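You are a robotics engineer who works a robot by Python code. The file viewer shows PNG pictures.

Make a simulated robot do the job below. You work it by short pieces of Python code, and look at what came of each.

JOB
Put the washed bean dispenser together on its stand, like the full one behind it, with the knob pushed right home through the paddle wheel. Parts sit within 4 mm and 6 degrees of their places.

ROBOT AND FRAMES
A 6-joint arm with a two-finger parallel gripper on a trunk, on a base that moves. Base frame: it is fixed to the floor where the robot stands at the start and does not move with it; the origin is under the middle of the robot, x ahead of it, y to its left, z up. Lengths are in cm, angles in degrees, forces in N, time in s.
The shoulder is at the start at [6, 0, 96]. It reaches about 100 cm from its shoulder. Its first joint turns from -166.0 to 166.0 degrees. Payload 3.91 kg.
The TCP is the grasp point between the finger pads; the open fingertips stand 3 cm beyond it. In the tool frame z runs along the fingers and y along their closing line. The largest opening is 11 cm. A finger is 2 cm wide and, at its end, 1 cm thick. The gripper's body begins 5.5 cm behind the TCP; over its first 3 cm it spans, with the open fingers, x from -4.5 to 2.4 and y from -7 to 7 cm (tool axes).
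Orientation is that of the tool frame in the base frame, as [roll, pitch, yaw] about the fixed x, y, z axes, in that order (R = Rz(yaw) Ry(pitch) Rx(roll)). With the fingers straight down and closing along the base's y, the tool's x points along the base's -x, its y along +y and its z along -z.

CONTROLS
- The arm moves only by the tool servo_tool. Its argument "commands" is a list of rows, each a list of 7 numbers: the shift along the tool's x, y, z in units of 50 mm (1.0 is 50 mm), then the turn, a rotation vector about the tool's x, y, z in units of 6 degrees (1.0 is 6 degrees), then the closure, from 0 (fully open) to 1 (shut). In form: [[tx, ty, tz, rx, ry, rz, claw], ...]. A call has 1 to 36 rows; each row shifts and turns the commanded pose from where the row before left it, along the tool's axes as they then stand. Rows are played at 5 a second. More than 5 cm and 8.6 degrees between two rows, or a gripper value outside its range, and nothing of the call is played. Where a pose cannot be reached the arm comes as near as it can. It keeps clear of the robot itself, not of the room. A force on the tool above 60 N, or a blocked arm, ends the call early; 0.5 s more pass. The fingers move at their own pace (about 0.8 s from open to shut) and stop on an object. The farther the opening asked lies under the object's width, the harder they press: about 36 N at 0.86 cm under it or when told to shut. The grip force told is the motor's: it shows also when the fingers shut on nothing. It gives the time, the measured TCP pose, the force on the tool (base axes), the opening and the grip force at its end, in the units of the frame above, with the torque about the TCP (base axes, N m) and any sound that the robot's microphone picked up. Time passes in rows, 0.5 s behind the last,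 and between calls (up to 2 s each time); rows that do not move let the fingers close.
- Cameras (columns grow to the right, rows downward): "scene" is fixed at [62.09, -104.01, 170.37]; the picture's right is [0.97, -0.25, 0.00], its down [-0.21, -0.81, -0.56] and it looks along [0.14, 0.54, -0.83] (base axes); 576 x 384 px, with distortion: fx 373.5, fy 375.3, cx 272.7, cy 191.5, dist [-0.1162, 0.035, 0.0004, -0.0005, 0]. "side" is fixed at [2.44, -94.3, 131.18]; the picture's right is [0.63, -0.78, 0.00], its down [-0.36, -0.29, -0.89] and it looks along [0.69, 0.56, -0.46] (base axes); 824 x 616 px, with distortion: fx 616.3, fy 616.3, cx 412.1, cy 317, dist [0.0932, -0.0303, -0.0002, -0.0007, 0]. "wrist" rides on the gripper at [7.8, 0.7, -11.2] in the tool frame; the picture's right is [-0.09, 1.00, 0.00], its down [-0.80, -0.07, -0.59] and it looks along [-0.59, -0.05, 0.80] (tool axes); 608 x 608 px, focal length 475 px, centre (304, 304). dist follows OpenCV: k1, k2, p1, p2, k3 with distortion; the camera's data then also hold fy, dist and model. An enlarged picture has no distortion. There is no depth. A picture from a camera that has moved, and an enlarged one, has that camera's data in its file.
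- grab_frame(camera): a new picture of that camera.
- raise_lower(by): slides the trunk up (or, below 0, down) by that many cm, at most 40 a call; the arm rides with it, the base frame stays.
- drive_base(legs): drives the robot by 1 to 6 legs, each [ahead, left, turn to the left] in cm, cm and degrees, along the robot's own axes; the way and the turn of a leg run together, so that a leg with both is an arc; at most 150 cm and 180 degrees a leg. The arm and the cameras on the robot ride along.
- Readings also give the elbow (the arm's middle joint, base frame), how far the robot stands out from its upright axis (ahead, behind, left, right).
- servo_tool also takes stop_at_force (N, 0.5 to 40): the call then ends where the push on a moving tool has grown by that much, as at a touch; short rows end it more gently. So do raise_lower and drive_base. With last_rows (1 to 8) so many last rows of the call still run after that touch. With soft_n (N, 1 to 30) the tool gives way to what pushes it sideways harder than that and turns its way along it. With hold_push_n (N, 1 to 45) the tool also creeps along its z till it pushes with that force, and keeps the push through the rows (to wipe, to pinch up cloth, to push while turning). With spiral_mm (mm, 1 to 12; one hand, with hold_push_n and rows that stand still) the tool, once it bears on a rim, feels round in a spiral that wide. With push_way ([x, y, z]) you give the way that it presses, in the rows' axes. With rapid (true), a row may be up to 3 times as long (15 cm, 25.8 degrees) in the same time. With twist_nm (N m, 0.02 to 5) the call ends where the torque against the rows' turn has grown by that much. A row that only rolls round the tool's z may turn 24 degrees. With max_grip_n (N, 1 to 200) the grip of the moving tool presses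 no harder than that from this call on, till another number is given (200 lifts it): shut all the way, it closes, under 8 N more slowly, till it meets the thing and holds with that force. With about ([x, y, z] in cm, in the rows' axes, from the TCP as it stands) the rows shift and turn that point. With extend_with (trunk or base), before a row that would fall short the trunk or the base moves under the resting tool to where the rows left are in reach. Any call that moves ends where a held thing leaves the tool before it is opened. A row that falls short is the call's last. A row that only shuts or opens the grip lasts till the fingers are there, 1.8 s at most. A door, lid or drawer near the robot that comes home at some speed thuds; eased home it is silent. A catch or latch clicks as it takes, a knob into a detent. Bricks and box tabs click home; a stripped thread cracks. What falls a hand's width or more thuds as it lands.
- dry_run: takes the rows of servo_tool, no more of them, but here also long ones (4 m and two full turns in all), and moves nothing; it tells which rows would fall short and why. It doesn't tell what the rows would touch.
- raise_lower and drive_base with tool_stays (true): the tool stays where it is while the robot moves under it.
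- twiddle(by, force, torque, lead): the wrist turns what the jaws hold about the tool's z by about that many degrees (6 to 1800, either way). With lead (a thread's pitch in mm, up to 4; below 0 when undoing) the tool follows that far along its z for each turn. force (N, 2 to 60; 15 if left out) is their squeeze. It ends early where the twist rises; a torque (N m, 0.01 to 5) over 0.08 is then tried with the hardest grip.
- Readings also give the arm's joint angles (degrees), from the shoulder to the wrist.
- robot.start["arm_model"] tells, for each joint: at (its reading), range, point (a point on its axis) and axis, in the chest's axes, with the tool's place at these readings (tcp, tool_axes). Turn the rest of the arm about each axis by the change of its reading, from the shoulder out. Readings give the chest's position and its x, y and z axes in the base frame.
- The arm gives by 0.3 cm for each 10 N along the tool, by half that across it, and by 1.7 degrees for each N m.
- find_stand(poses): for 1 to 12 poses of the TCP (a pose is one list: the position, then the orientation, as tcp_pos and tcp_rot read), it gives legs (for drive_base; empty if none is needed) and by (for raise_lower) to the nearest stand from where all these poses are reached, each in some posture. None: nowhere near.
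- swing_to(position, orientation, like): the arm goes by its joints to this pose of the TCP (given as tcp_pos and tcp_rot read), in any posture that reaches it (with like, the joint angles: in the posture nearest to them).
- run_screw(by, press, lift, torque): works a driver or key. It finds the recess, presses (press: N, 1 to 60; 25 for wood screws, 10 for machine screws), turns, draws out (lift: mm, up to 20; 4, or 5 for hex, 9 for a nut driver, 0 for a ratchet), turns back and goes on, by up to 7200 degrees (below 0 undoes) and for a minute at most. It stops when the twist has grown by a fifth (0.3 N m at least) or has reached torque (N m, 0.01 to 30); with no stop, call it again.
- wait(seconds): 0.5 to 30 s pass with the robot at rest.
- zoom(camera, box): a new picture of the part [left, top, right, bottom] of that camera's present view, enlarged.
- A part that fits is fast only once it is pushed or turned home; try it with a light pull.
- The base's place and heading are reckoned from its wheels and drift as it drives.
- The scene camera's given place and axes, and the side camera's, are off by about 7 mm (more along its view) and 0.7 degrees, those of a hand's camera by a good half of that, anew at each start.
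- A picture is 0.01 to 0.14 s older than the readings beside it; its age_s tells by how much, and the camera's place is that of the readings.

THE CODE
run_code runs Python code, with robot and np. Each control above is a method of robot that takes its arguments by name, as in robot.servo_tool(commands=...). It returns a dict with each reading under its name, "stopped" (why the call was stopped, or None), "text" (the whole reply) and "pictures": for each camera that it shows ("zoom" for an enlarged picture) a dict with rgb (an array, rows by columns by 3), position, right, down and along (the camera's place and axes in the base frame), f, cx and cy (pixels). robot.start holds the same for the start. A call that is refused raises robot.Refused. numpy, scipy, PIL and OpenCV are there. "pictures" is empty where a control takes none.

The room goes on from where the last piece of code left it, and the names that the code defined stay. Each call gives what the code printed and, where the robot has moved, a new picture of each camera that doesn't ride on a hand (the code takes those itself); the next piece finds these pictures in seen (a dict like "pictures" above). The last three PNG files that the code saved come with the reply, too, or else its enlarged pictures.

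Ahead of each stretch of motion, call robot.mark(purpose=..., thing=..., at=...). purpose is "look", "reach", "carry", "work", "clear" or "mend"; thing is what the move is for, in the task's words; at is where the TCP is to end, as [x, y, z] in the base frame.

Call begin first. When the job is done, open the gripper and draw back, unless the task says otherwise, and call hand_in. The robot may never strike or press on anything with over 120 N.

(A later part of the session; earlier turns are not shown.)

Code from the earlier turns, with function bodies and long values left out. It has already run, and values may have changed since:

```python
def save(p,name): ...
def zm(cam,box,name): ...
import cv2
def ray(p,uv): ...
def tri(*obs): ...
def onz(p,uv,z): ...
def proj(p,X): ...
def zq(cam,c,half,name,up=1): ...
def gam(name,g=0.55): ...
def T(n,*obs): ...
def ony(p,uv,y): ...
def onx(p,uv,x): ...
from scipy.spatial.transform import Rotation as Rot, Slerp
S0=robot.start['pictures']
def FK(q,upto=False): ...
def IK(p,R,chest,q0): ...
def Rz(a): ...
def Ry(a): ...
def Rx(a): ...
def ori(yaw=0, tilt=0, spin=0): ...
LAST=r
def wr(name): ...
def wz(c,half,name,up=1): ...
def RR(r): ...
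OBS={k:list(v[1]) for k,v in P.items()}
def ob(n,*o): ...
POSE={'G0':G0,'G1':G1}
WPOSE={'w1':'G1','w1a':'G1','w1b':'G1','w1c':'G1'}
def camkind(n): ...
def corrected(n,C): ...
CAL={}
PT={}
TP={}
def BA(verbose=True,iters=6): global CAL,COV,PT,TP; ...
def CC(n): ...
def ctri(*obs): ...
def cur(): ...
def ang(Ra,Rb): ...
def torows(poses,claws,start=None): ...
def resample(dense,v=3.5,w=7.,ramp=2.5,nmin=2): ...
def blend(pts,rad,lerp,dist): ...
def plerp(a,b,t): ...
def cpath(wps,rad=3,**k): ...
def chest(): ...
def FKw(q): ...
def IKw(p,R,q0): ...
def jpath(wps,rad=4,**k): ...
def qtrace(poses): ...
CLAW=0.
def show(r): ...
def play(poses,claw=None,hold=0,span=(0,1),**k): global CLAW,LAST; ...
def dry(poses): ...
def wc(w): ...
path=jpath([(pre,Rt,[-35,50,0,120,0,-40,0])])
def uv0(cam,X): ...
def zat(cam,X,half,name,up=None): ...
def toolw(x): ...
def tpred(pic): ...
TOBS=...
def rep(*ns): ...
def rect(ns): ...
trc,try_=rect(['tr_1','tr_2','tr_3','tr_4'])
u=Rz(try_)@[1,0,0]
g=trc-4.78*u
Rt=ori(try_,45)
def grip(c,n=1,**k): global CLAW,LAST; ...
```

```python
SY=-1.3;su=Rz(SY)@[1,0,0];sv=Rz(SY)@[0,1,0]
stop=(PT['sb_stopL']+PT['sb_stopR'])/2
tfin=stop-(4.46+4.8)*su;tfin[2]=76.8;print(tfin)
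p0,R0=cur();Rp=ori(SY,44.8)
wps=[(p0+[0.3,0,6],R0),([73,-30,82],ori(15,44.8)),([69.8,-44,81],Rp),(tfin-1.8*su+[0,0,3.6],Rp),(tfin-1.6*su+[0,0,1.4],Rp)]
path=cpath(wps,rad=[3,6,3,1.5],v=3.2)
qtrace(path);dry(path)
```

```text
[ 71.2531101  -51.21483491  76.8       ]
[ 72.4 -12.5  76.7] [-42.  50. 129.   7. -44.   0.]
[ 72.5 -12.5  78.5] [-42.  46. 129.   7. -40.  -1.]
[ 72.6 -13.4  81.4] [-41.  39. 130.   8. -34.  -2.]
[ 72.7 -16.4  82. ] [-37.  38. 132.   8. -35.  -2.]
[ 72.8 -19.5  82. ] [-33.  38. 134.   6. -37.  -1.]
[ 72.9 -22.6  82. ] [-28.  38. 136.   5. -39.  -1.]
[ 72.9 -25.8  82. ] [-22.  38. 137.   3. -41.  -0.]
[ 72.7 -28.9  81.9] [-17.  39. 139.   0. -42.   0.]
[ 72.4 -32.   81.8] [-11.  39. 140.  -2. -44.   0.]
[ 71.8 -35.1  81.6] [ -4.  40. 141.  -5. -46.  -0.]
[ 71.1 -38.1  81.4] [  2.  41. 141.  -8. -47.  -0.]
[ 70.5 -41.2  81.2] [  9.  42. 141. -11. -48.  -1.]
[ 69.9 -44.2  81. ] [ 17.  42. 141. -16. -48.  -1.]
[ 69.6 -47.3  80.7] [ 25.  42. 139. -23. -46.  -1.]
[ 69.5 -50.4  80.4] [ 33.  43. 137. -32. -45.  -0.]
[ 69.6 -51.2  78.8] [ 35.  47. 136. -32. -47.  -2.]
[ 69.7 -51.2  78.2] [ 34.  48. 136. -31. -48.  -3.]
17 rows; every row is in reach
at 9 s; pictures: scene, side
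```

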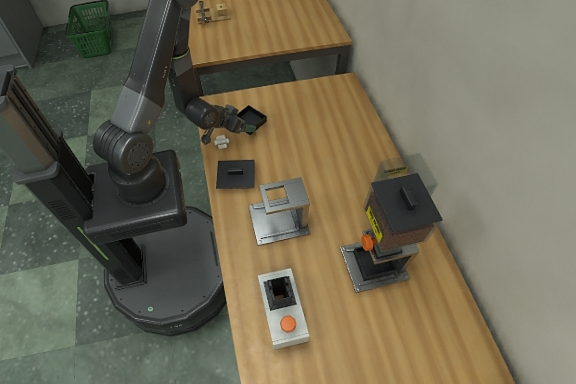

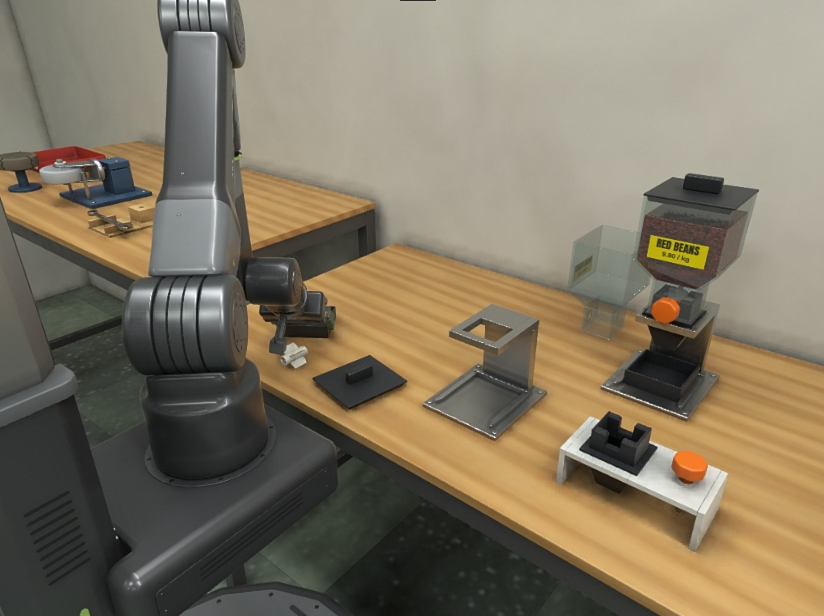

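```python
robot.mark(purpose='carry',thing='drip tray',at=tfin.round(1).tolist())
play(path)
POSE['G4']=LAST
wr('w4');WPOSE['w4']='G4'
zat('side',[73,-51,76],55,'s_g4');zat('scene',[73,-52,76],30,'c_g4');gam('s_g4',.7);gam('c_g4',.7)
```

```text
clock: 12.8
tcp_pos: [69.49, -51.24, 78.46]
tcp_rot: [179.5, 44.8, 178.4]
wrist_force: [0.1, 0.6, -0.7]
moment: [-0.02, -0.02, 0.0]
width: 8.91
finger_force: 36.4
joint angles: [34.8, 47.3, 0.0, 136.1, -32.3, -47.7, -2.2]
elbow: [61.11, -48.48, 128.83]
joints allow a turn about the tool's z of: [170.0, -170.0]
trunk travel left (down, up): [-37.5, 16.5]
robot x, y, heading: [31.85, -32.31, 0.1]
stands out: [40.4, 28.0, 28.0, 28.0]
chest position: [32.25, -32.37, 95.9]
chest axes: [[1.0, -0.0049, -0.0006], [0.0049, 1.0, 0.0008], [0.0006, -0.0008, 1.0]]
at 13 s; pictures: scene, side, w4.png, s_g4.png, c_g4.png
```

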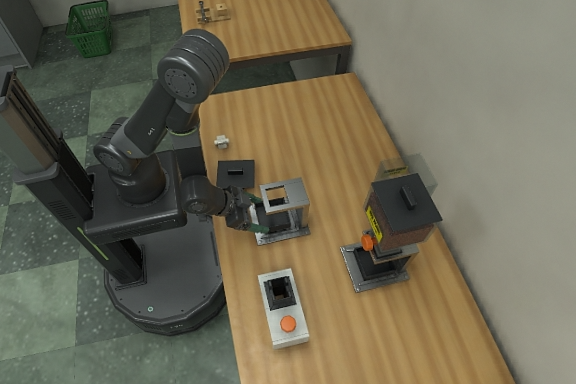

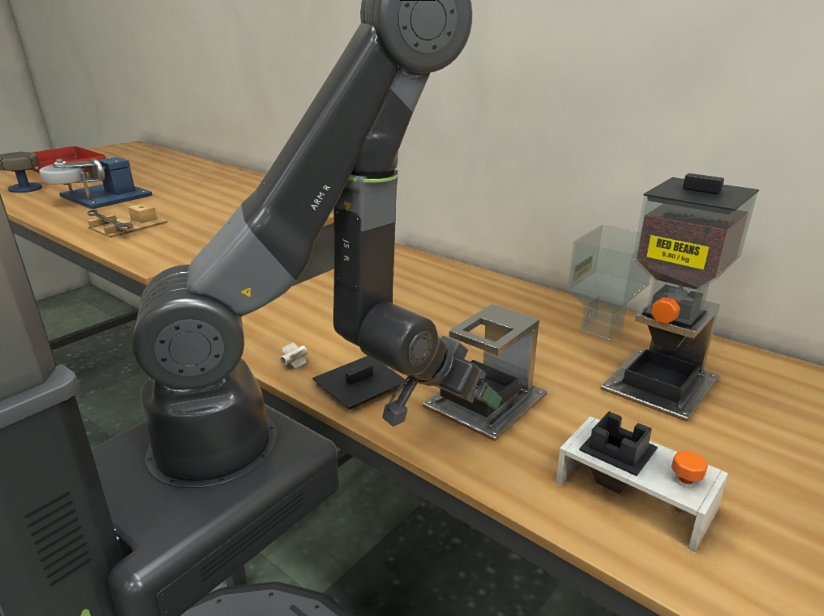

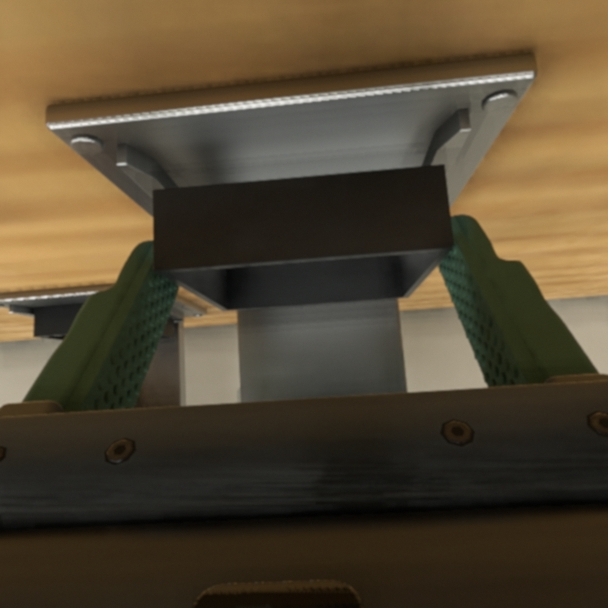

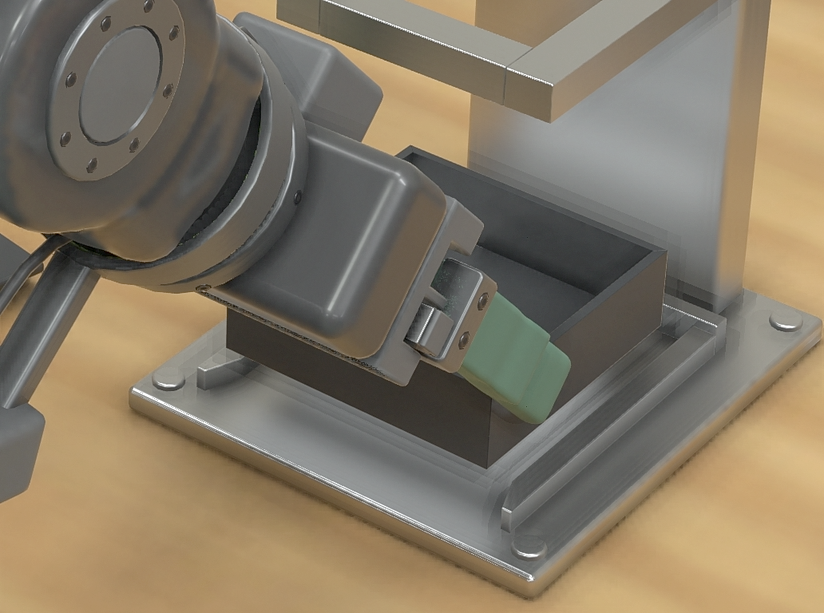

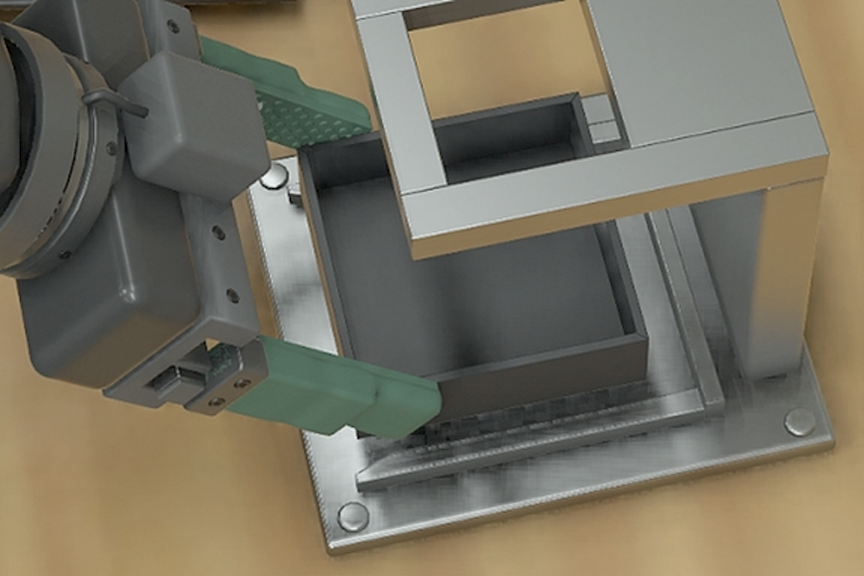

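```python
def wid(n,sign=-1): # finger screws shift with the opening
    return TP[n]+np.array([0,-sign*(11-LAST['width'])/2,0])
for n,a,b in (('scrA',(464,341),(217,402)),('scrB',(483,301),(242,385))):
    print(n,ctri(('s_g4',a),('c_g4',b)),toolw(wid(n)).round(2))
def loc(X,o=None):
    o=stop if o is None else o
    d=np.array(X)-o;return np.array([d@su,d@sv,X[2]]).round(2)
BL=ctri(('s_g4',(411,145)),('c_g4',(579,92)));BR=ctri(('s_g4',(667,251)),('c_g4',(648,339)));BRb=ctri(('s_g4',(662,324)),('c_g4',(647,380)))
FRb=ctri(('s_g4',(487,468)),('c_g4',(357,437)),('w4',(153,191)));FLb=ctri(('s_g4',(226,348)),('w4',(444,165)))
for n,v in (('BL',BL),('BR',BR),('BRb',BRb),('FRb',FRb),('FLb',FLb)):print(n,v,loc(v[0]))
for n in ('sb_railL_in','sb_railR_in','sb_screwFL','sb_screwFR'):print(n,loc(PT[n]),proj(CC('w4'),PT[n]).round(0))
```

```text
scrA (array([ 65.65, -57.14,  81.46]), [0.0, 0.0]) [ 65.54 -57.23  81.49]
scrB (array([ 66.4 , -57.2 ,  82.28]), [0.03, 0.03]) [ 66.31 -57.25  82.27]
BL (array([ 78.97, -46.94,  76.99]), [0.0, 0.0]) [-1.64  4.45 76.99]
BR (array([ 78.68, -55.87,  76.93]), [0.0, 0.0]) [-1.73 -4.49 76.93]
BRb (array([ 78.72, -55.89,  74.41]), [0.0, 0.0]) [-1.69 -4.5  74.41]
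FRb (array([ 69.77, -55.59,  74.38]), [0.03, 0.03, 0.03]) [-10.64  -4.41  74.38]
FLb (array([ 69.93, -46.74,  74.44]), [0.04, 0.04]) [-10.68   4.44  74.44]
sb_railL_in [-9.69  4.61 73.51] [440. 151.]
sb_railR_in [-9.69 -4.65 73.53] [157. 179.]
sb_screwFL [-11.2    6.13  72.98] [502. 105.]
sb_screwFR [-11.18  -6.21  72.98] [ 88. 147.]
at 13 s; pictures: none, as the robot has not moved
```

```python
p0,R0=cur();Rp=ori(SY+0.1,44.8)
path=cpath([(p0+0.8*su+[0,0,-1.42]+0.02*sv,Rp),(p0+1.68*su+[0,0,-1.52]+0.02*sv,Rp)],rad=.4,v=.45,ramp=1.5)
print(len(path))
play(path,stop_at_force=6,hold=2)
zat('side',[73,-51,76],55,'s_g5');zat('scene',[73,-52,76],30,'c_g5');gam('s_g5',.7);gam('c_g5',.7)
```

```text
7
clock: 14.1
tcp_pos: [70.1, -51.24, 77.58]
tcp_rot: [179.9, 45.0, 178.7]
wrist_force: [-0.3, -2.1, -0.1]
moment: [-0.09, -0.01, -0.02]
width: 8.91
finger_force: 35.9
joint angles: [33.5, 49.5, 0.0, 135.3, -30.2, -49.1, -3.4]
elbow: [62.61, -48.88, 127.93]
joints allow a turn about the tool's z of: [170.0, -160.0]
trunk travel left (down, up): [-37.5, 16.5]
robot x, y, heading: [31.85, -32.31, 0.1]
stands out: [41.0, 28.0, 28.0, 28.0]
chest position: [32.26, -32.39, 95.89]
chest axes: [[1.0, -0.0049, -0.0007], [0.0049, 1.0, 0.0009], [0.0007, -0.0009, 1.0]]
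stopped in row 4: the force on the tool changed by as much as was asked; the commanded pose now lies on the row's line, as far along as the tool got
at 14 s; pictures: scene, side, s_g5.png, c_g5.png
```

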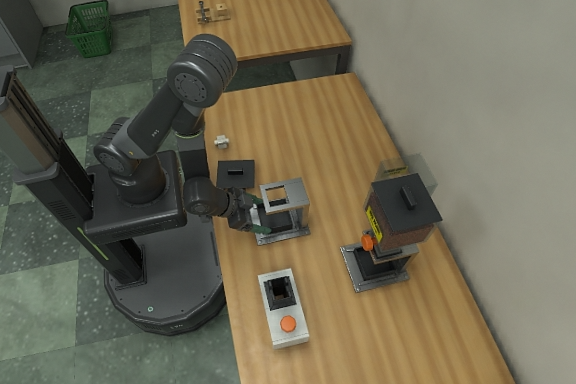

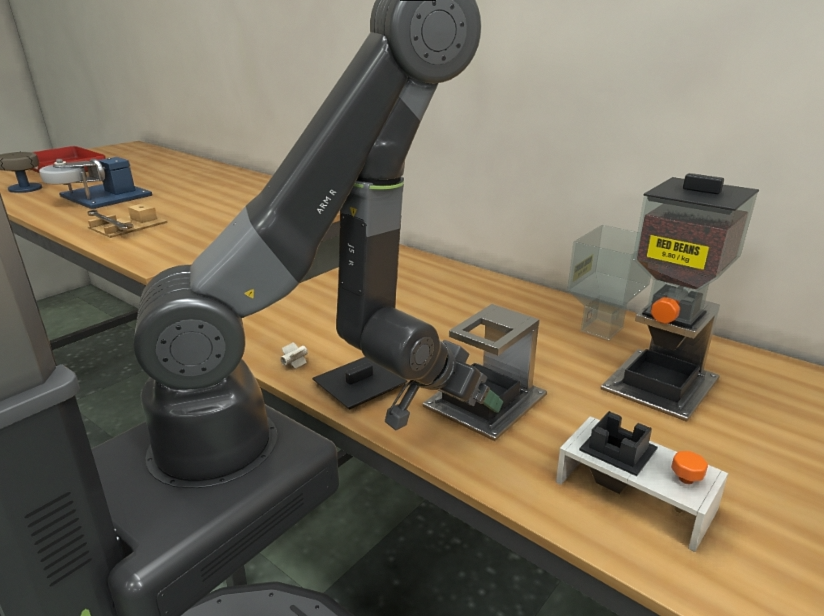

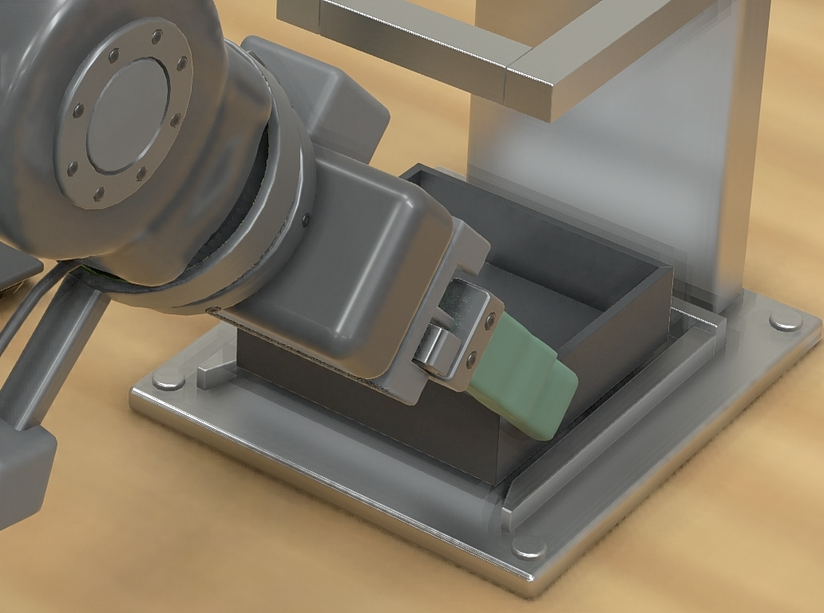

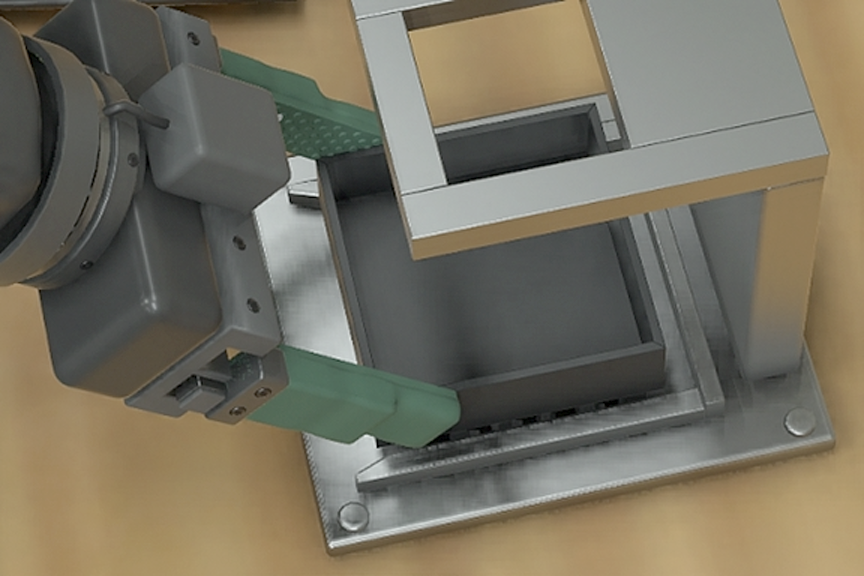

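```python
BL=ctri(('s_g5',(418,163)),('c_g5',(595,102)));BR=ctri(('s_g5',(673,267)),('c_g5',(665,348)));BRb=ctri(('s_g5',(668,340)),('c_g5',(664,388)))
FRb=ctri(('s_g5',(496,485)),('c_g5',(376,446)));FL=ctri(('s_g5',(237,366)),('c_g5',(325,208)))
for n,v in (('BL',BL),('BR',BR),('BRb',BRb),('FRb',FRb),('FLb',FL)):print(n,v,loc(v[0]))
print('rail far ends',[loc(onz(CC('s_base'),uv,73.52)) for uv in [(353,134),(136,294),(655,256),(445,433)]],[loc(onz(CC('c_base'),uv,73.52)) for uv in [(606,374),(262,446),(194,162),(519,97)]])
POSE['G5']=LAST
wr('w5');WPOSE['w5']='G5'
wz((450,165),50,'w5a');gam('w5a',.6);wz((150,185),50,'w5b');gam('w5b',.6)
```

```text
BL (array([ 79.53, -46.86,  76.06]), [0.01, 0.01]) [-1.08  4.54 76.06]
BR (array([ 79.24, -55.82,  76.07]), [0.01, 0.01]) [-1.17 -4.42 76.07]
BRb (array([ 79.3 , -55.83,  73.51]), [0.0, 0.0]) [-1.11 -4.43 73.51]
FRb (array([ 70.33, -55.58,  73.52]), [0.02, 0.02]) [-10.08  -4.38  73.52]
FLb (array([ 70.7 , -46.7 ,  73.31]), [0.14, 0.14]) [-9.92  4.5  73.31]
rail far ends [array([-0.11,  4.59, 73.52]), array([-9.76,  4.59, 73.52]), array([-1.000e-02, -4.680e+00,  7.352e+01]), array([-9.67, -4.63, 73.52])] [array([-2.000e-02, -4.670e+00,  7.352e+01]), array([-9.7 , -4.66, 73.52]), array([-9.68,  4.61, 73.52]), array([-0.14,  4.59, 73.52])]
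at 14 s; pictures: w5.png, w5a.png, w5b.png
```

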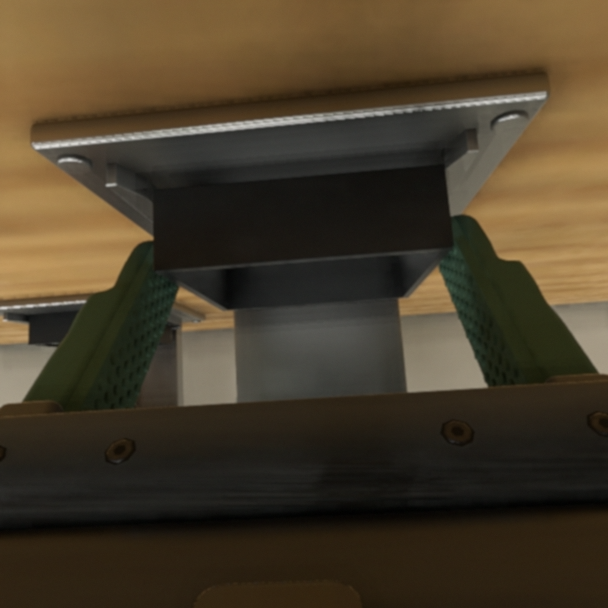

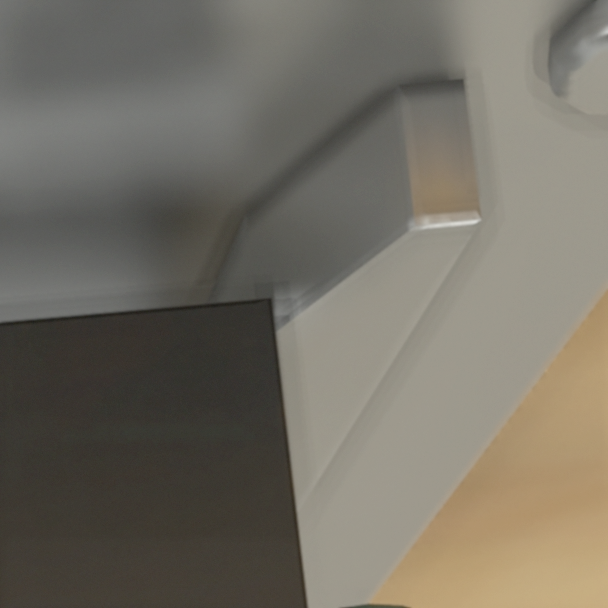

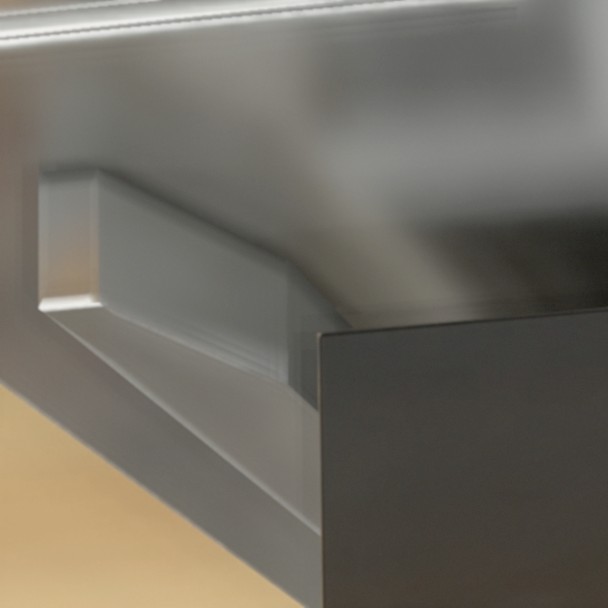

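```python
p0,R0=cur()
def rel(ds,R=None):
    p0,R0=cur();return [(p0+d[0]*su+d[1]*sv+np.array([0,0,d[2]]),R0 if R is None else R) for d in ds]
robot.mark(purpose='carry',thing='drip tray',at=tfin.round(1).tolist())
play(rel([(0,-.13,0),(.1,-.13,-.2),(.3,-.13,-.45),(.6,-.13,-.58),(.9,-.13,-.6),(1.1,-.13,-.62)]),stop_at_force=7,hold=2)
zat('side',[73,-51,76],55,'s_g5');zat('scene',[73,-52,76],30,'c_g5');gam('s_g5',.7);gam('c_g5',.7)
```

```text
clock: 16.5
tcp_pos: [71.06, -51.29, 76.92]
tcp_rot: [179.9, 45.0, 178.7]
wrist_force: [-0.1, -4.1, 0.7]
mean force: [-0.36, -0.1, -0.25]
moment: [-0.11, 0.08, -0.01]
width: 8.91
finger_force: 35.6
joint angles: [32.3, 50.6, 0.0, 133.9, -29.1, -49.0, -3.2]
elbow: [63.27, -48.62, 127.07]
joints allow a turn about the tool's z of: [170.0, -170.0]
trunk travel left (down, up): [-37.5, 16.5]
robot x, y, heading: [31.85, -32.31, 0.1]
stands out: [41.9, 28.0, 28.0, 28.0]
chest position: [32.25, -32.39, 95.9]
chest axes: [[1.0, -0.005, -0.0007], [0.005, 1.0, 0.0009], [0.0007, -0.0009, 1.0]]
at 17 s; pictures: scene, side, s_g5.png, c_g5.png
```

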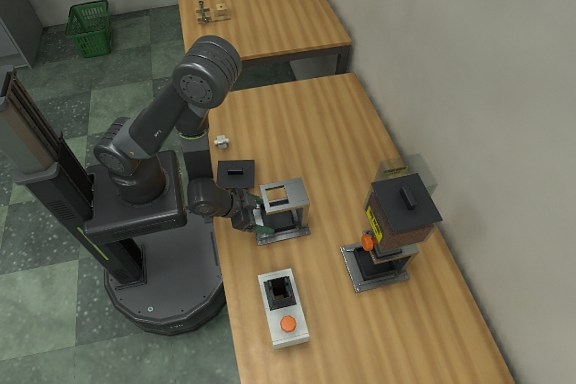

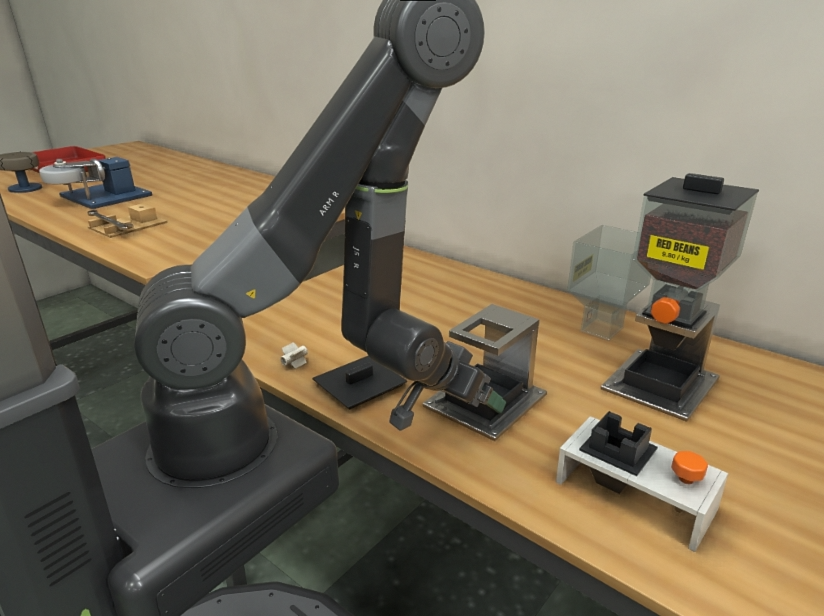

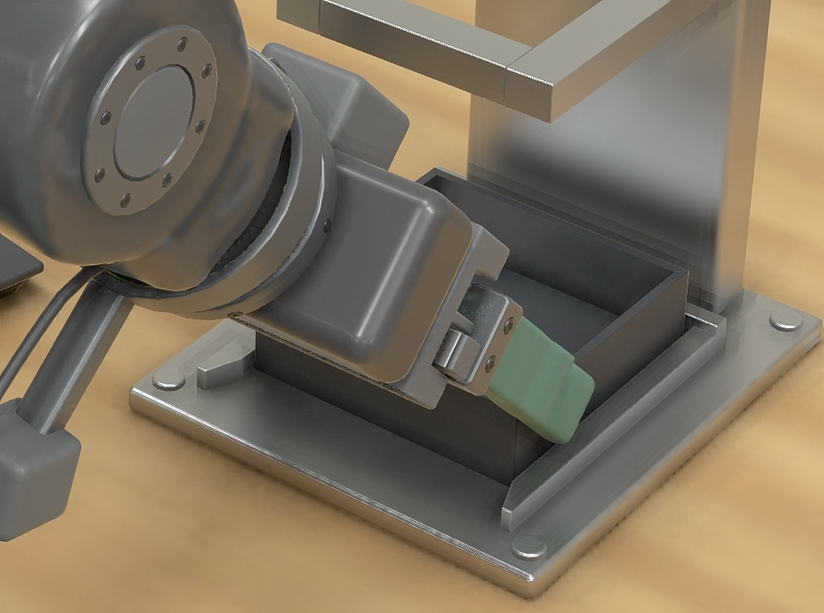

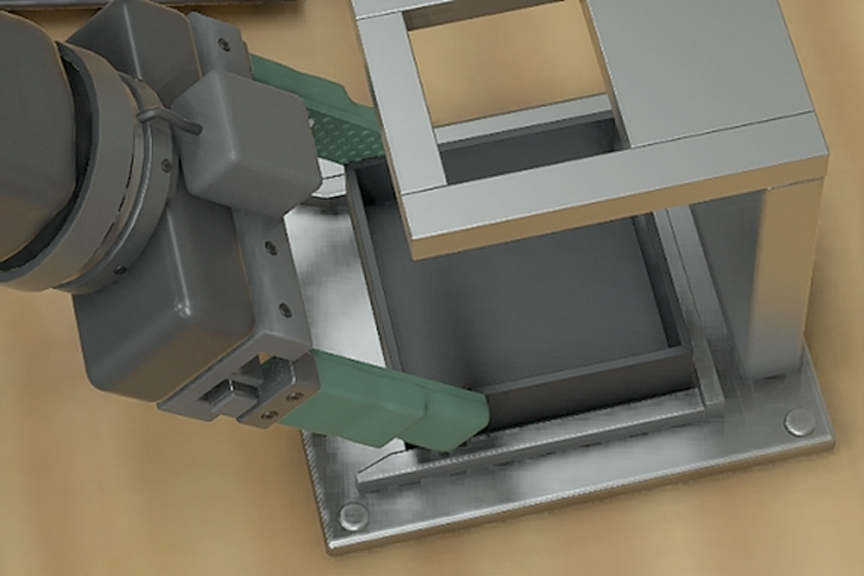

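```python
BR=ctri(('s_g5',(689,273)),('c_g5',(693,351)));print(BR,loc(BR[0]),loc(PT['sb_stopR']))
print('ours BR-stopR',loc(BR[0],PT['sb_stopR']),'full',loc(PT['ft_BR'],PT['fs_stopR']),loc(PT['ft_FR'],PT['fs_screwFR']))
ob('sb_screwFL',('w4',(501,102)));ob('sb_screwFR',('w4',(86,144)))
OBS['sb_screwFL'].pop();OBS['sb_screwFR'].pop()
rep('fl_FL','fl_FR','fl_BR','hb_FR','hb_BR','ht_FL','ht_BL','ht_BR','ht_FR','notchF_L','notchB_L','notchB_Li','notchF_Li','rack_FL')
chc=(PT['fl_FL']+PT['fl_BR'])/2;print(chc);rect(['ht_FL','ht_BL','ht_BR','ht_FR'])
a=PT['fl_BR']-PT['fl_FR'];b=PT['fl_FL']-PT['fl_FR'];print(np.degrees(np.arctan2(a[1],a[0])),np.degrees(np.arctan2(-b[0],b[1])),np.linalg.norm(a),np.linalg.norm(b))
# spout's lower front corners, taken on the chute's symmetry
c=CC('s_ch')
for z in (72.5,73,73.5,74):print(z,loc(onz(c,(276,511),z),chc),loc(onz(c,(424,580),z),chc))
c=CC('c_ch')
for z in (72.5,73,73.5,74):print(z,loc(onz(c,(371,325),z),chc),loc(onz(c,(467,305),z),chc))
```

```text
(array([ 80.15, -55.85,  75.43]), [0.03, 0.03]) [-0.26 -4.43 75.43] [ 1.000e-02 -5.370e+00  7.377e+01]
ours BR-stopR [-0.27  0.94 75.43] full [-0.26  0.9  75.43] [ 2.17  1.75 75.42]
fl_FL [ 67.   -71.31  78.42] [0.13 0.13 0.11]
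fl_FR [ 66.86 -78.84  78.42] [0.15 0.15 0.11]
fl_BR [ 73.59 -79.    78.42] [0.15 0.15 0.11]
hb_FR [ 67.79 -77.97  78.45] [0.15 0.15 0.11]
hb_BR [ 72.75 -78.1   78.44] [0.15 0.15 0.11]
ht_FL [ 67.91 -72.24  81.36] [0.13 0.13 0.11]
ht_BL [ 72.82 -72.41  81.51] [0.13 0.14 0.11]
ht_BR [ 72.74 -78.05  81.33] [0.14 0.15 0.11]
ht_FR [ 67.8  -77.93  81.34] [0.15 0.15 0.12]
notchF_L [ 67.87 -74.16  79.68] [0.14 0.14 0.11]
notchB_L [ 72.78 -74.29  79.73] [0.14 0.14 0.11]
notchB_Li [ 72.05 -74.22  79.6 ] [0.14 0.14 0.11]
notchF_Li [ 68.65 -74.2   79.74] [0.14 0.14 0.11]
rack_FL [ 65.98 -69.13  77.96] [0.13 0.13 0.11]
[ 70.2932324  -75.1515562   78.42030831]
[ 70.32 -75.16  81.38] yaw -1.3 size 4.93 5.66
-1.3099597451008276 -1.0552200619182512 6.726965813226739 7.539618913056393
72.5 [-1.5  1.6 72.5] [-1.48 -1.53 72.5 ]
73 [-2.06  1.41 73.  ] [-2.03 -1.69 73.  ]
73.5 [-2.6   1.22 73.5 ] [-2.58 -1.86 73.5 ]
74 [-3.16  1.03 74.  ] [-3.14 -2.02 74.  ]
72.5 [-0.99  1.26 72.5 ] [ 1.23  1.21 72.5 ]
73 [-1.03  1.1  73.  ] [ 1.18  1.05 73.  ]
73.5 [-1.06  0.94 73.5 ] [ 1.14  0.9  73.5 ]
74 [-1.09  0.78 74.  ] [ 1.09  0.74 74.  ]
at 17 s; pictures: none, as the robot has not moved
```

```python
def boxpts(lo,hi,n=5):
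    g=np.stack(np.meshgrid(*[np.linspace(a,b,max(2,int((b-a)/1.0)+2)) for a,b in zip(lo,hi)],indexing='ij'),-1).reshape(-1,3)
    m=np.any(np.isclose(g,lo)|np.isclose(g,hi),axis=1);return g[m]
def hand(w):
    h=w/2
    return np.vstack([boxpts([-1,h,-5.5],[1,h+1.4,.8]),boxpts([-1,h,.8],[1,h+1,3]),boxpts([-1,-h-1.4,-5.5],[1,-h,.8]),boxpts([-1,-h-1,.8],[1,-h,3]),
      boxpts([-2.4,-5.7,-11],[2.4,5.7,-5.5]),boxpts([-4.7,-1.7,-11],[-2.4,1.7,-7.3]),boxpts([-3.8,-3.8,-24],[3.8,3.8,-11]),boxpts([6.8,-.8,-14],[10.6,2.2,-10.4])])
OBST={'table':([57,-130,60],[125,10,72.05]),'plate':([71.7,-55.9,84.4],[83.9,-46.8,85.6]),'column':([81.5,-55.9,72],[83.9,-46.8,85]),'tray':([71.2,-55.9,72],[80.4,-46.8,75.45]),
'rack':([65.6,-88.5,72],[74.6,-69,78]),'chute':([67.8,-78.1,78],[72.8,-72.2,81.6]),'knob':([67.9,-86,78],[72.3,-81.5,81.2]),'full':([91.5,-78,72],[106,-65.2,108]),'hopper':([105,-62,72],[117.3,-50.5,91]),
'lid':([60,-38.7,72],[74.2,-25.1,73.3]),'lidh':([64,-34,72],[70,-30.5,75.6]),'wheel':([62.5,-19.7,72],[67.4,-16.2,75.4]),'chest':([10,-46,68],[50.5,-18.5,78])}
def clear(poses,w=11,extra=None,skip=()):
    H=hand(w)
    if extra is not None:H=np.vstack([H,extra])
    out={}
    for k,(lo,hi) in OBST.items():
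        if k in skip:continue
        ds=[np.linalg.norm(np.maximum(0,np.maximum(np.array(lo)-X,X-np.array(hi))),axis=1).min() for X in (H@R.T+p for p,R in poses)]
        if min(ds)<3:out[k]=(round(float(min(ds)),1),int(np.argmin(ds)))
    print('near:',out,'of',len(poses))
p0,R0=cur();chc=np.array([70.3,-75.15,78.42]);Rc=ori(SY)
path=jpath([(p0+[-4.5,0,5],R0,None),(np.array([64.5,-62,86.5]),ori(-8,22),[55,35,0,120,-15,5,-35]),(chc+[0,0,8.5],Rc,[50,45,0,80,0,55,-50])],rad=4)
for p,R in path:print(p.round(1),R[:,2].round(2))
clear(path,10.3);dry(path)
```

```text
joints [[33.0, 50.0, 0.0, 134.0, -30.0, -49.0, -3.0], [41.0, 39.0, 0.0, 141.0, -40.0, -45.0, 0.0], [47.0, 26.0, 0.0, 110.0, 28.0, 30.0, -62.0], [46.0, 42.0, 0.0, 80.0, -0.0, 57.0, -45.0]]
[ 70.7 -51.3  77.5] [ 0.71 -0.01 -0.71]
[ 69.4 -51.4  79. ] [ 0.71 -0.01 -0.71]
[ 67.3 -52.9  80.8] [ 0.69 -0.06 -0.73]
[ 66.  -55.9  81.2] [ 0.63 -0.15 -0.76]
[ 64.7 -58.8  81.4] [ 0.56 -0.24 -0.79]
[ 63.3 -61.5  81.7] [ 0.47 -0.31 -0.83]
[ 61.8 -63.7  82.1] [ 0.37 -0.33 -0.87]
[ 61.3 -64.3  83.1] [ 0.3  -0.28 -0.91]
[ 62.7 -63.8  84.4] [ 0.3  -0.17 -0.94]
[ 65.2 -64.   86. ] [ 0.32 -0.05 -0.95]
[ 67.3 -66.3  86.5] [ 0.27  0.   -0.96]
[ 68.6 -69.4  86.6] [ 0.18  0.02 -0.98]
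[ 69.7 -72.6  86.7] [ 0.08  0.01 -1.  ]
[ 70.2 -74.5  86.9] [ 0.02  0.   -1.  ]
[ 70.3 -75.2  86.9] [ 0.  0. -1.]
near: {'table': (2.6, 0), 'plate': (2.9, 0), 'tray': (0.6, 0), 'chute': (1.7, 11), 'knob': (2.7, 14)} of 15
15 rows; would fall short: row 9, 10, 11, 12, 13 (row 9: the arm can't take that pose from this posture; short by 1.7 cm and 6.0 degrees; another posture of the arm reaches the last pose; with extend_with the robot looks for a place from which the rows are in reach)
at 17 s; pictures: scene, side
```

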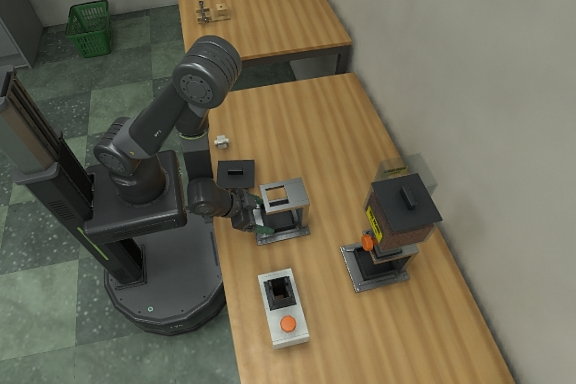

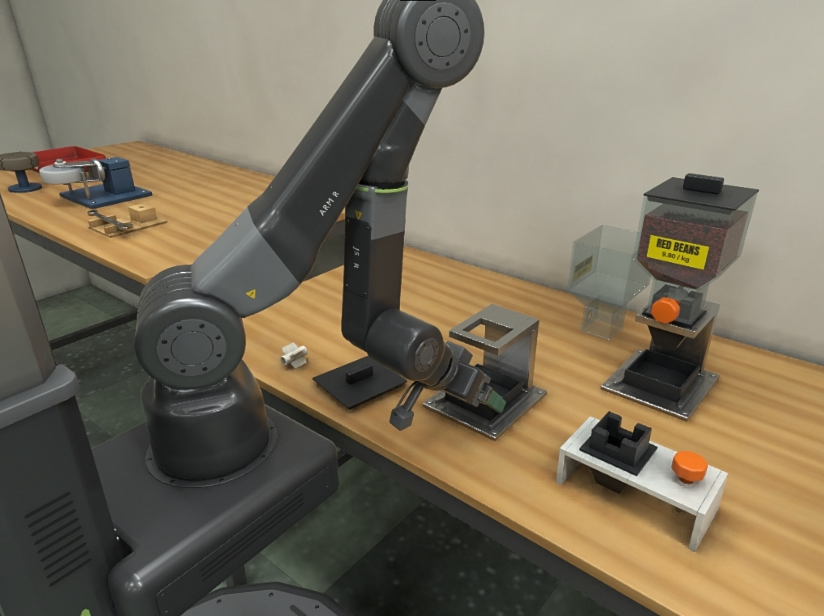

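```python
def qpath(qs,rad=4,**k):
    dense=blend(qs,rad,lambda a,b,t:a+(b-a)*t,lambda a,b:np.linalg.norm(FKw(a)[0]-FKw(b)[0]))
    return resample([FKw(q) for q in dense],**k)
q0=IKw(*cur(),LAST['joint angles']);q1=IKw(p0+[-3.5,0,4.5],R0,q0);q3=IKw(chc+[0,0,8.5],Rc,[50,45,0,80,0,55,-50])
for lift in (8,):
    q2=(q1+q3)/2+np.array([0,-lift,0,2,0,0,0])
    path=qpath([q0,q1,q2,q3],rad=[4,12])
    for p,R in path:print(p.round(1),R[:,2].round(2))
    clear(path,10.3);dry(path)
```

```text
[ 70.7 -51.3  77.5] [ 0.71 -0.01 -0.71]
[ 69.6 -51.4  79. ] [ 0.71 -0.01 -0.71]
[ 68.2 -53.1  80.9] [ 0.68 -0.06 -0.73]
[ 68.3 -56.3  81.1] [ 0.63 -0.13 -0.76]
[ 68.6 -59.5  81.3] [ 0.58 -0.2  -0.79]
[ 68.7 -62.7  81.9] [ 0.51 -0.26 -0.82]
[ 68.8 -65.8  82.8] [ 0.44 -0.31 -0.85]
[ 68.7 -68.9  83.7] [ 0.34 -0.33 -0.88]
[ 68.7 -71.6  84.7] [ 0.24 -0.32 -0.92]
[ 68.8 -73.4  85.2] [ 0.15 -0.27 -0.95]
[ 69.2 -74.4  85.6] [ 0.08 -0.18 -0.98]
[ 69.7 -75.   86.2] [ 0.03 -0.08 -1.  ]
[ 70.2 -75.1  86.7] [ 0.01 -0.02 -1.  ]
[ 70.3 -75.2  86.9] [ 0.  0. -1.]
near: {'table': (2.6, 0), 'plate': (2.8, 0), 'tray': (0.6, 0), 'rack': (2.4, 5), 'chute': (0.0, 6), 'knob': (2.5, 11)} of 14
14 rows; every row is in reach
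at 17 s; pictures: scene, side
```

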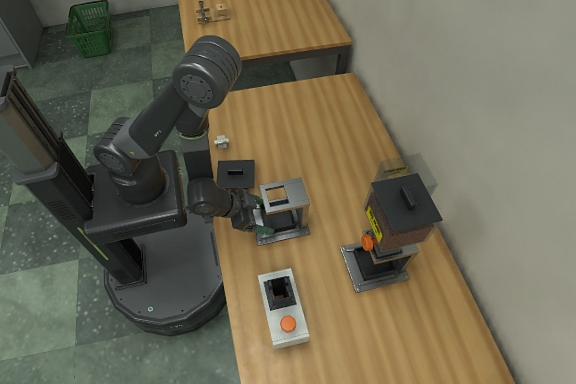

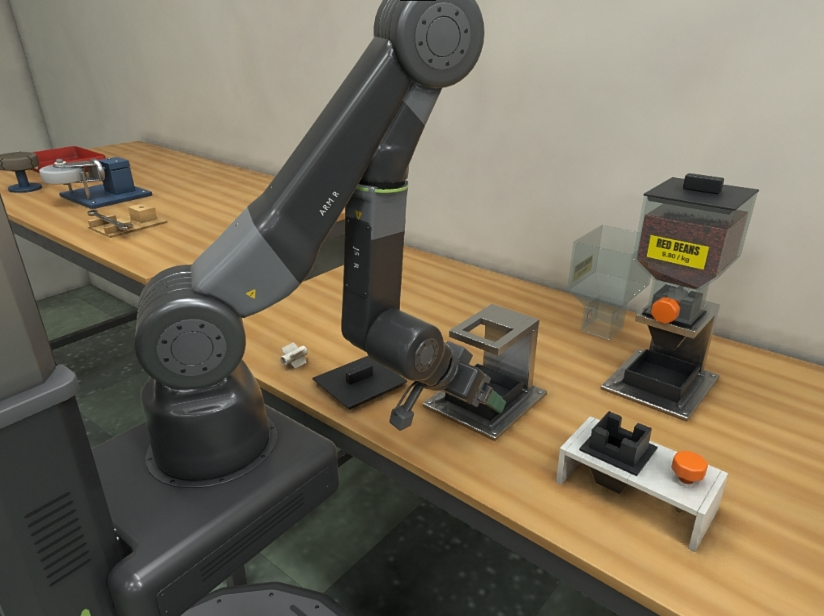

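```python
q1=IKw(p0+[-4.5,0,6],R0,q0);q3=IKw(chc+[0,0,9],Rc,[50,45,0,80,0,55,-50])
q2=(q1+q3)/2+np.array([0,-15,0,3,0,0,0])
path=qpath([q0,q1,q2,q3],rad=[4,12])
for p,R in path:print(p.round(1),R[:,2].round(2))
clear(path,10.3)
rows=torows(path,[0.1]*len(path));print(robot.dry_run(commands=rows)['text'])
```

```text
[ 70.7 -51.3  77.5] [ 0.71 -0.01 -0.71]
[ 69.6 -51.5  79.2] [ 0.71 -0.01 -0.71]
[ 67.6 -52.1  81.9] [ 0.7  -0.03 -0.71]
[ 67.2 -55.1  83.2] [ 0.66 -0.11 -0.74]
[ 67.5 -58.4  84. ] [ 0.62 -0.19 -0.76]
[ 67.8 -61.7  85.2] [ 0.57 -0.27 -0.78]
[ 67.9 -64.7  86.7] [ 0.51 -0.34 -0.79]
[ 67.8 -67.8  88.3] [ 0.44 -0.38 -0.81]
[ 67.8 -70.9  89.5] [ 0.33 -0.4  -0.85]
[ 67.9 -73.   89.8] [ 0.23 -0.36 -0.9 ]
[ 68.3 -74.2  89.3] [ 0.15 -0.29 -0.95]
[ 68.9 -74.9  88.4] [ 0.08 -0.19 -0.98]
[ 69.6 -75.1  87.8] [ 0.03 -0.09 -1.  ]
[ 70.1 -75.2  87.5] [ 0.01 -0.02 -1.  ]
[ 70.3 -75.2  87.4] [-0. -0. -1.]
near: {'table': (2.6, 0), 'plate': (2.3, 5), 'tray': (0.6, 0)} of 15
every row is in reach
at 17 s; pictures: scene, side
```

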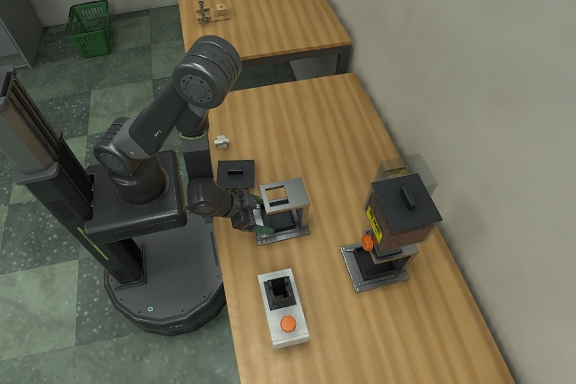

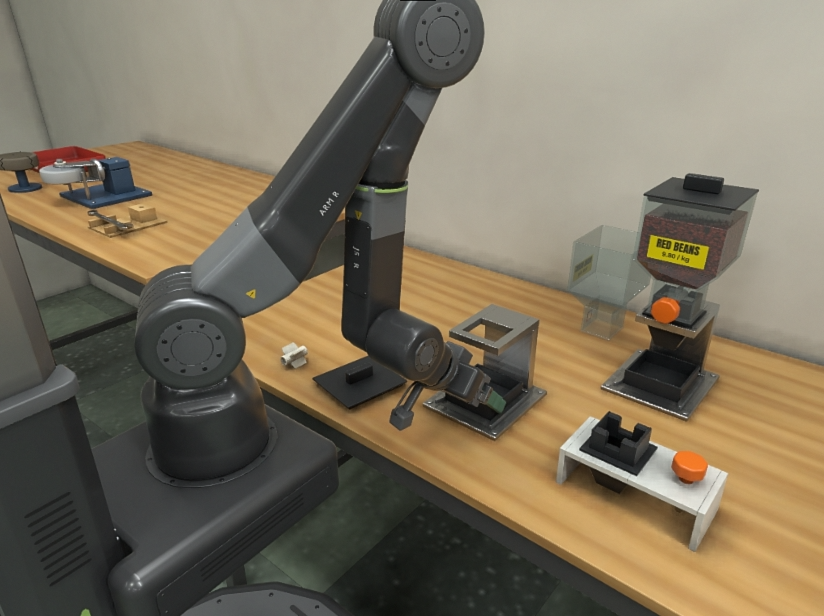

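```python
robot.mark(purpose='clear',thing='drip tray',at=[67.5,-52,82])
LAST=robot.servo_tool(commands=[[0,0,0,0,0,0,wc(10.3)]]);CLAW=wc(10.3);show(LAST)
robot.mark(purpose='reach',thing='chute housing',at=[70.3,-75.15,82])
play(path,claw=wc(7.6),span=(.3,.8))
POSE['G6']=LAST
wr('w6');WPOSE['w6']='G6'
zat('side',toolw([0,0,2]),55,'s_g6');zat('scene',toolw([0,0,0]),34,'c_g6');gam('s_g6',.7);gam('c_g6',.7);gam('w6',.7)
```

```text
{'stopped': None, 'tcp_pos': [71.1, -51.25, 76.89], 'tcp_rot': [179.9, 45.0, 178.7], 'wrist_force': [0.5, -0.6, 0.5], 'moment': [-0.02, 0.01, -0.03], 'width': 10.31, 'finger_force': 0.1, 'joint angles': [32.3, 50.6, 0.0, 133.9, -29.2, -48.9, -3.1], 'chest position': [32.26, -32.37, 95.9]}
clock: 21.5
tcp_pos: [70.35, -75.01, 87.6]
tcp_rot: [-179.9, -0.3, 178.8]
wrist_force: [0.3, 0.2, 0.7]
moment: [0.01, -0.02, 0.01]
width: 7.61
finger_force: 0.0
joint angles: [45.6, 42.0, 0.0, 79.9, -0.3, 58.1, -44.5]
elbow: [55.62, -50.1, 131.27]
joints allow a turn about the tool's z of: [210.0, -120.0]
trunk travel left (down, up): [-37.5, 16.5]
robot x, y, heading: [31.85, -32.31, 0.1]
stands out: [48.9, 28.0, 28.0, 48.2]
chest position: [32.27, -32.5, 95.98]
chest axes: [[1.0, -0.0049, -0.0008], [0.0049, 1.0, 0.0015], [0.0008, -0.0015, 1.0]]
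at 22 s; pictures: scene, side, s_g6.png, c_g6.png, w6.png
```

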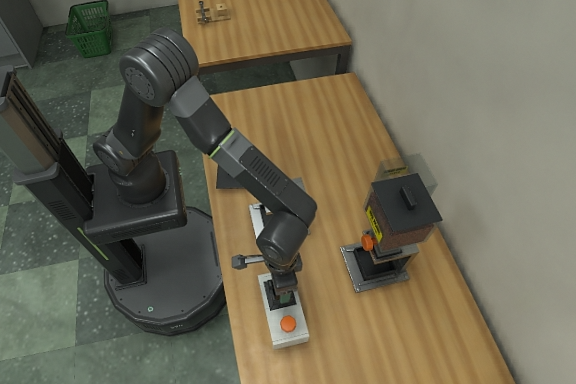

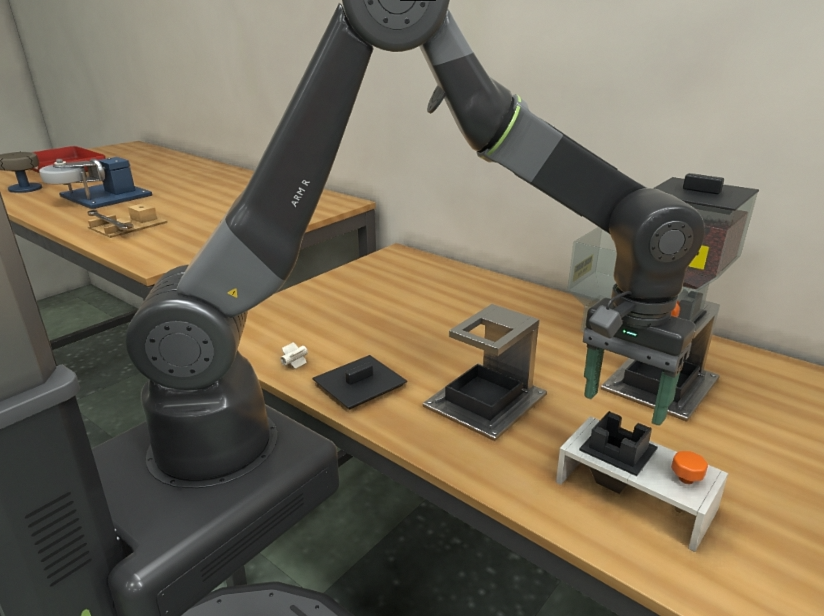

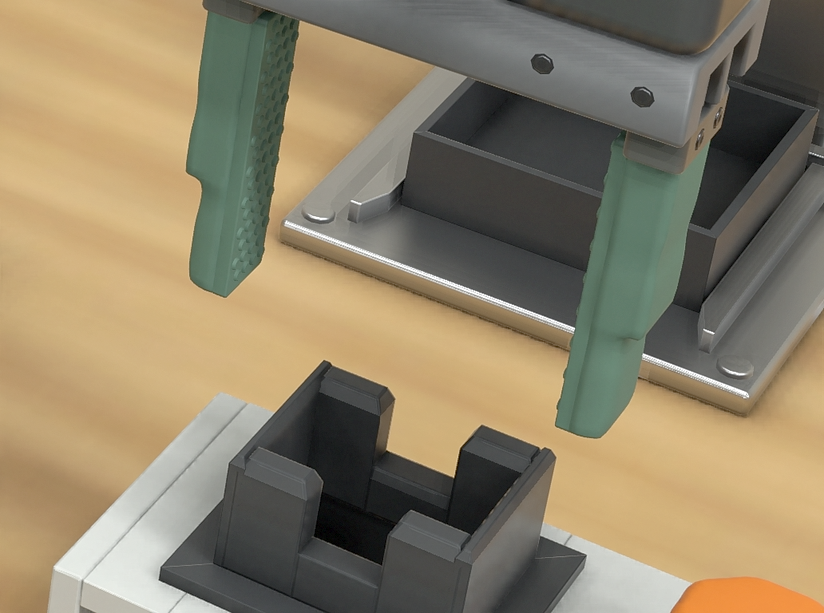

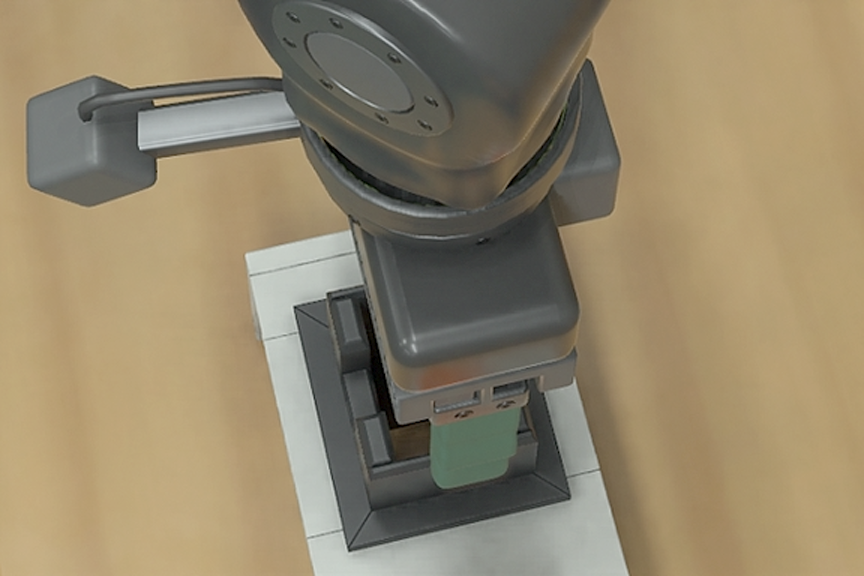

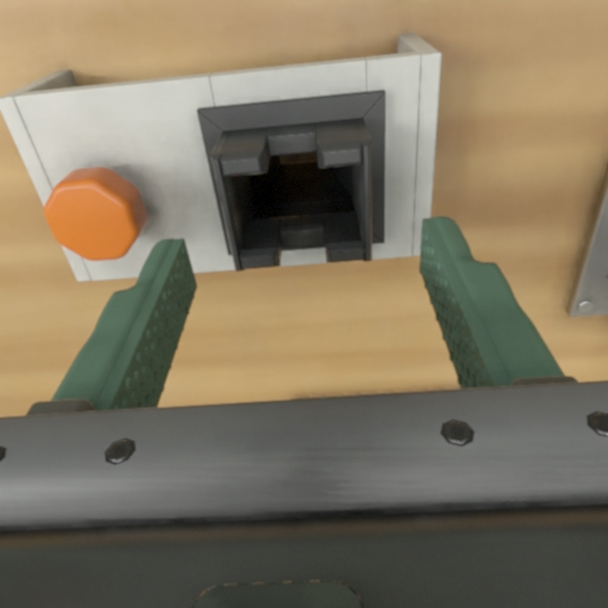

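```python
wz((295,175),110,'w6a',1.5);gam('w6a',.6);wz((95,213),62,'w6b',1.5);WPOSE['w6a']=WPOSE['w6b']='G6'
zq('scene',(288,324),11,'c_knob',1.5)
```

```text
at 22 s; pictures: w6a.png, w6b.png, c_knob.png
```

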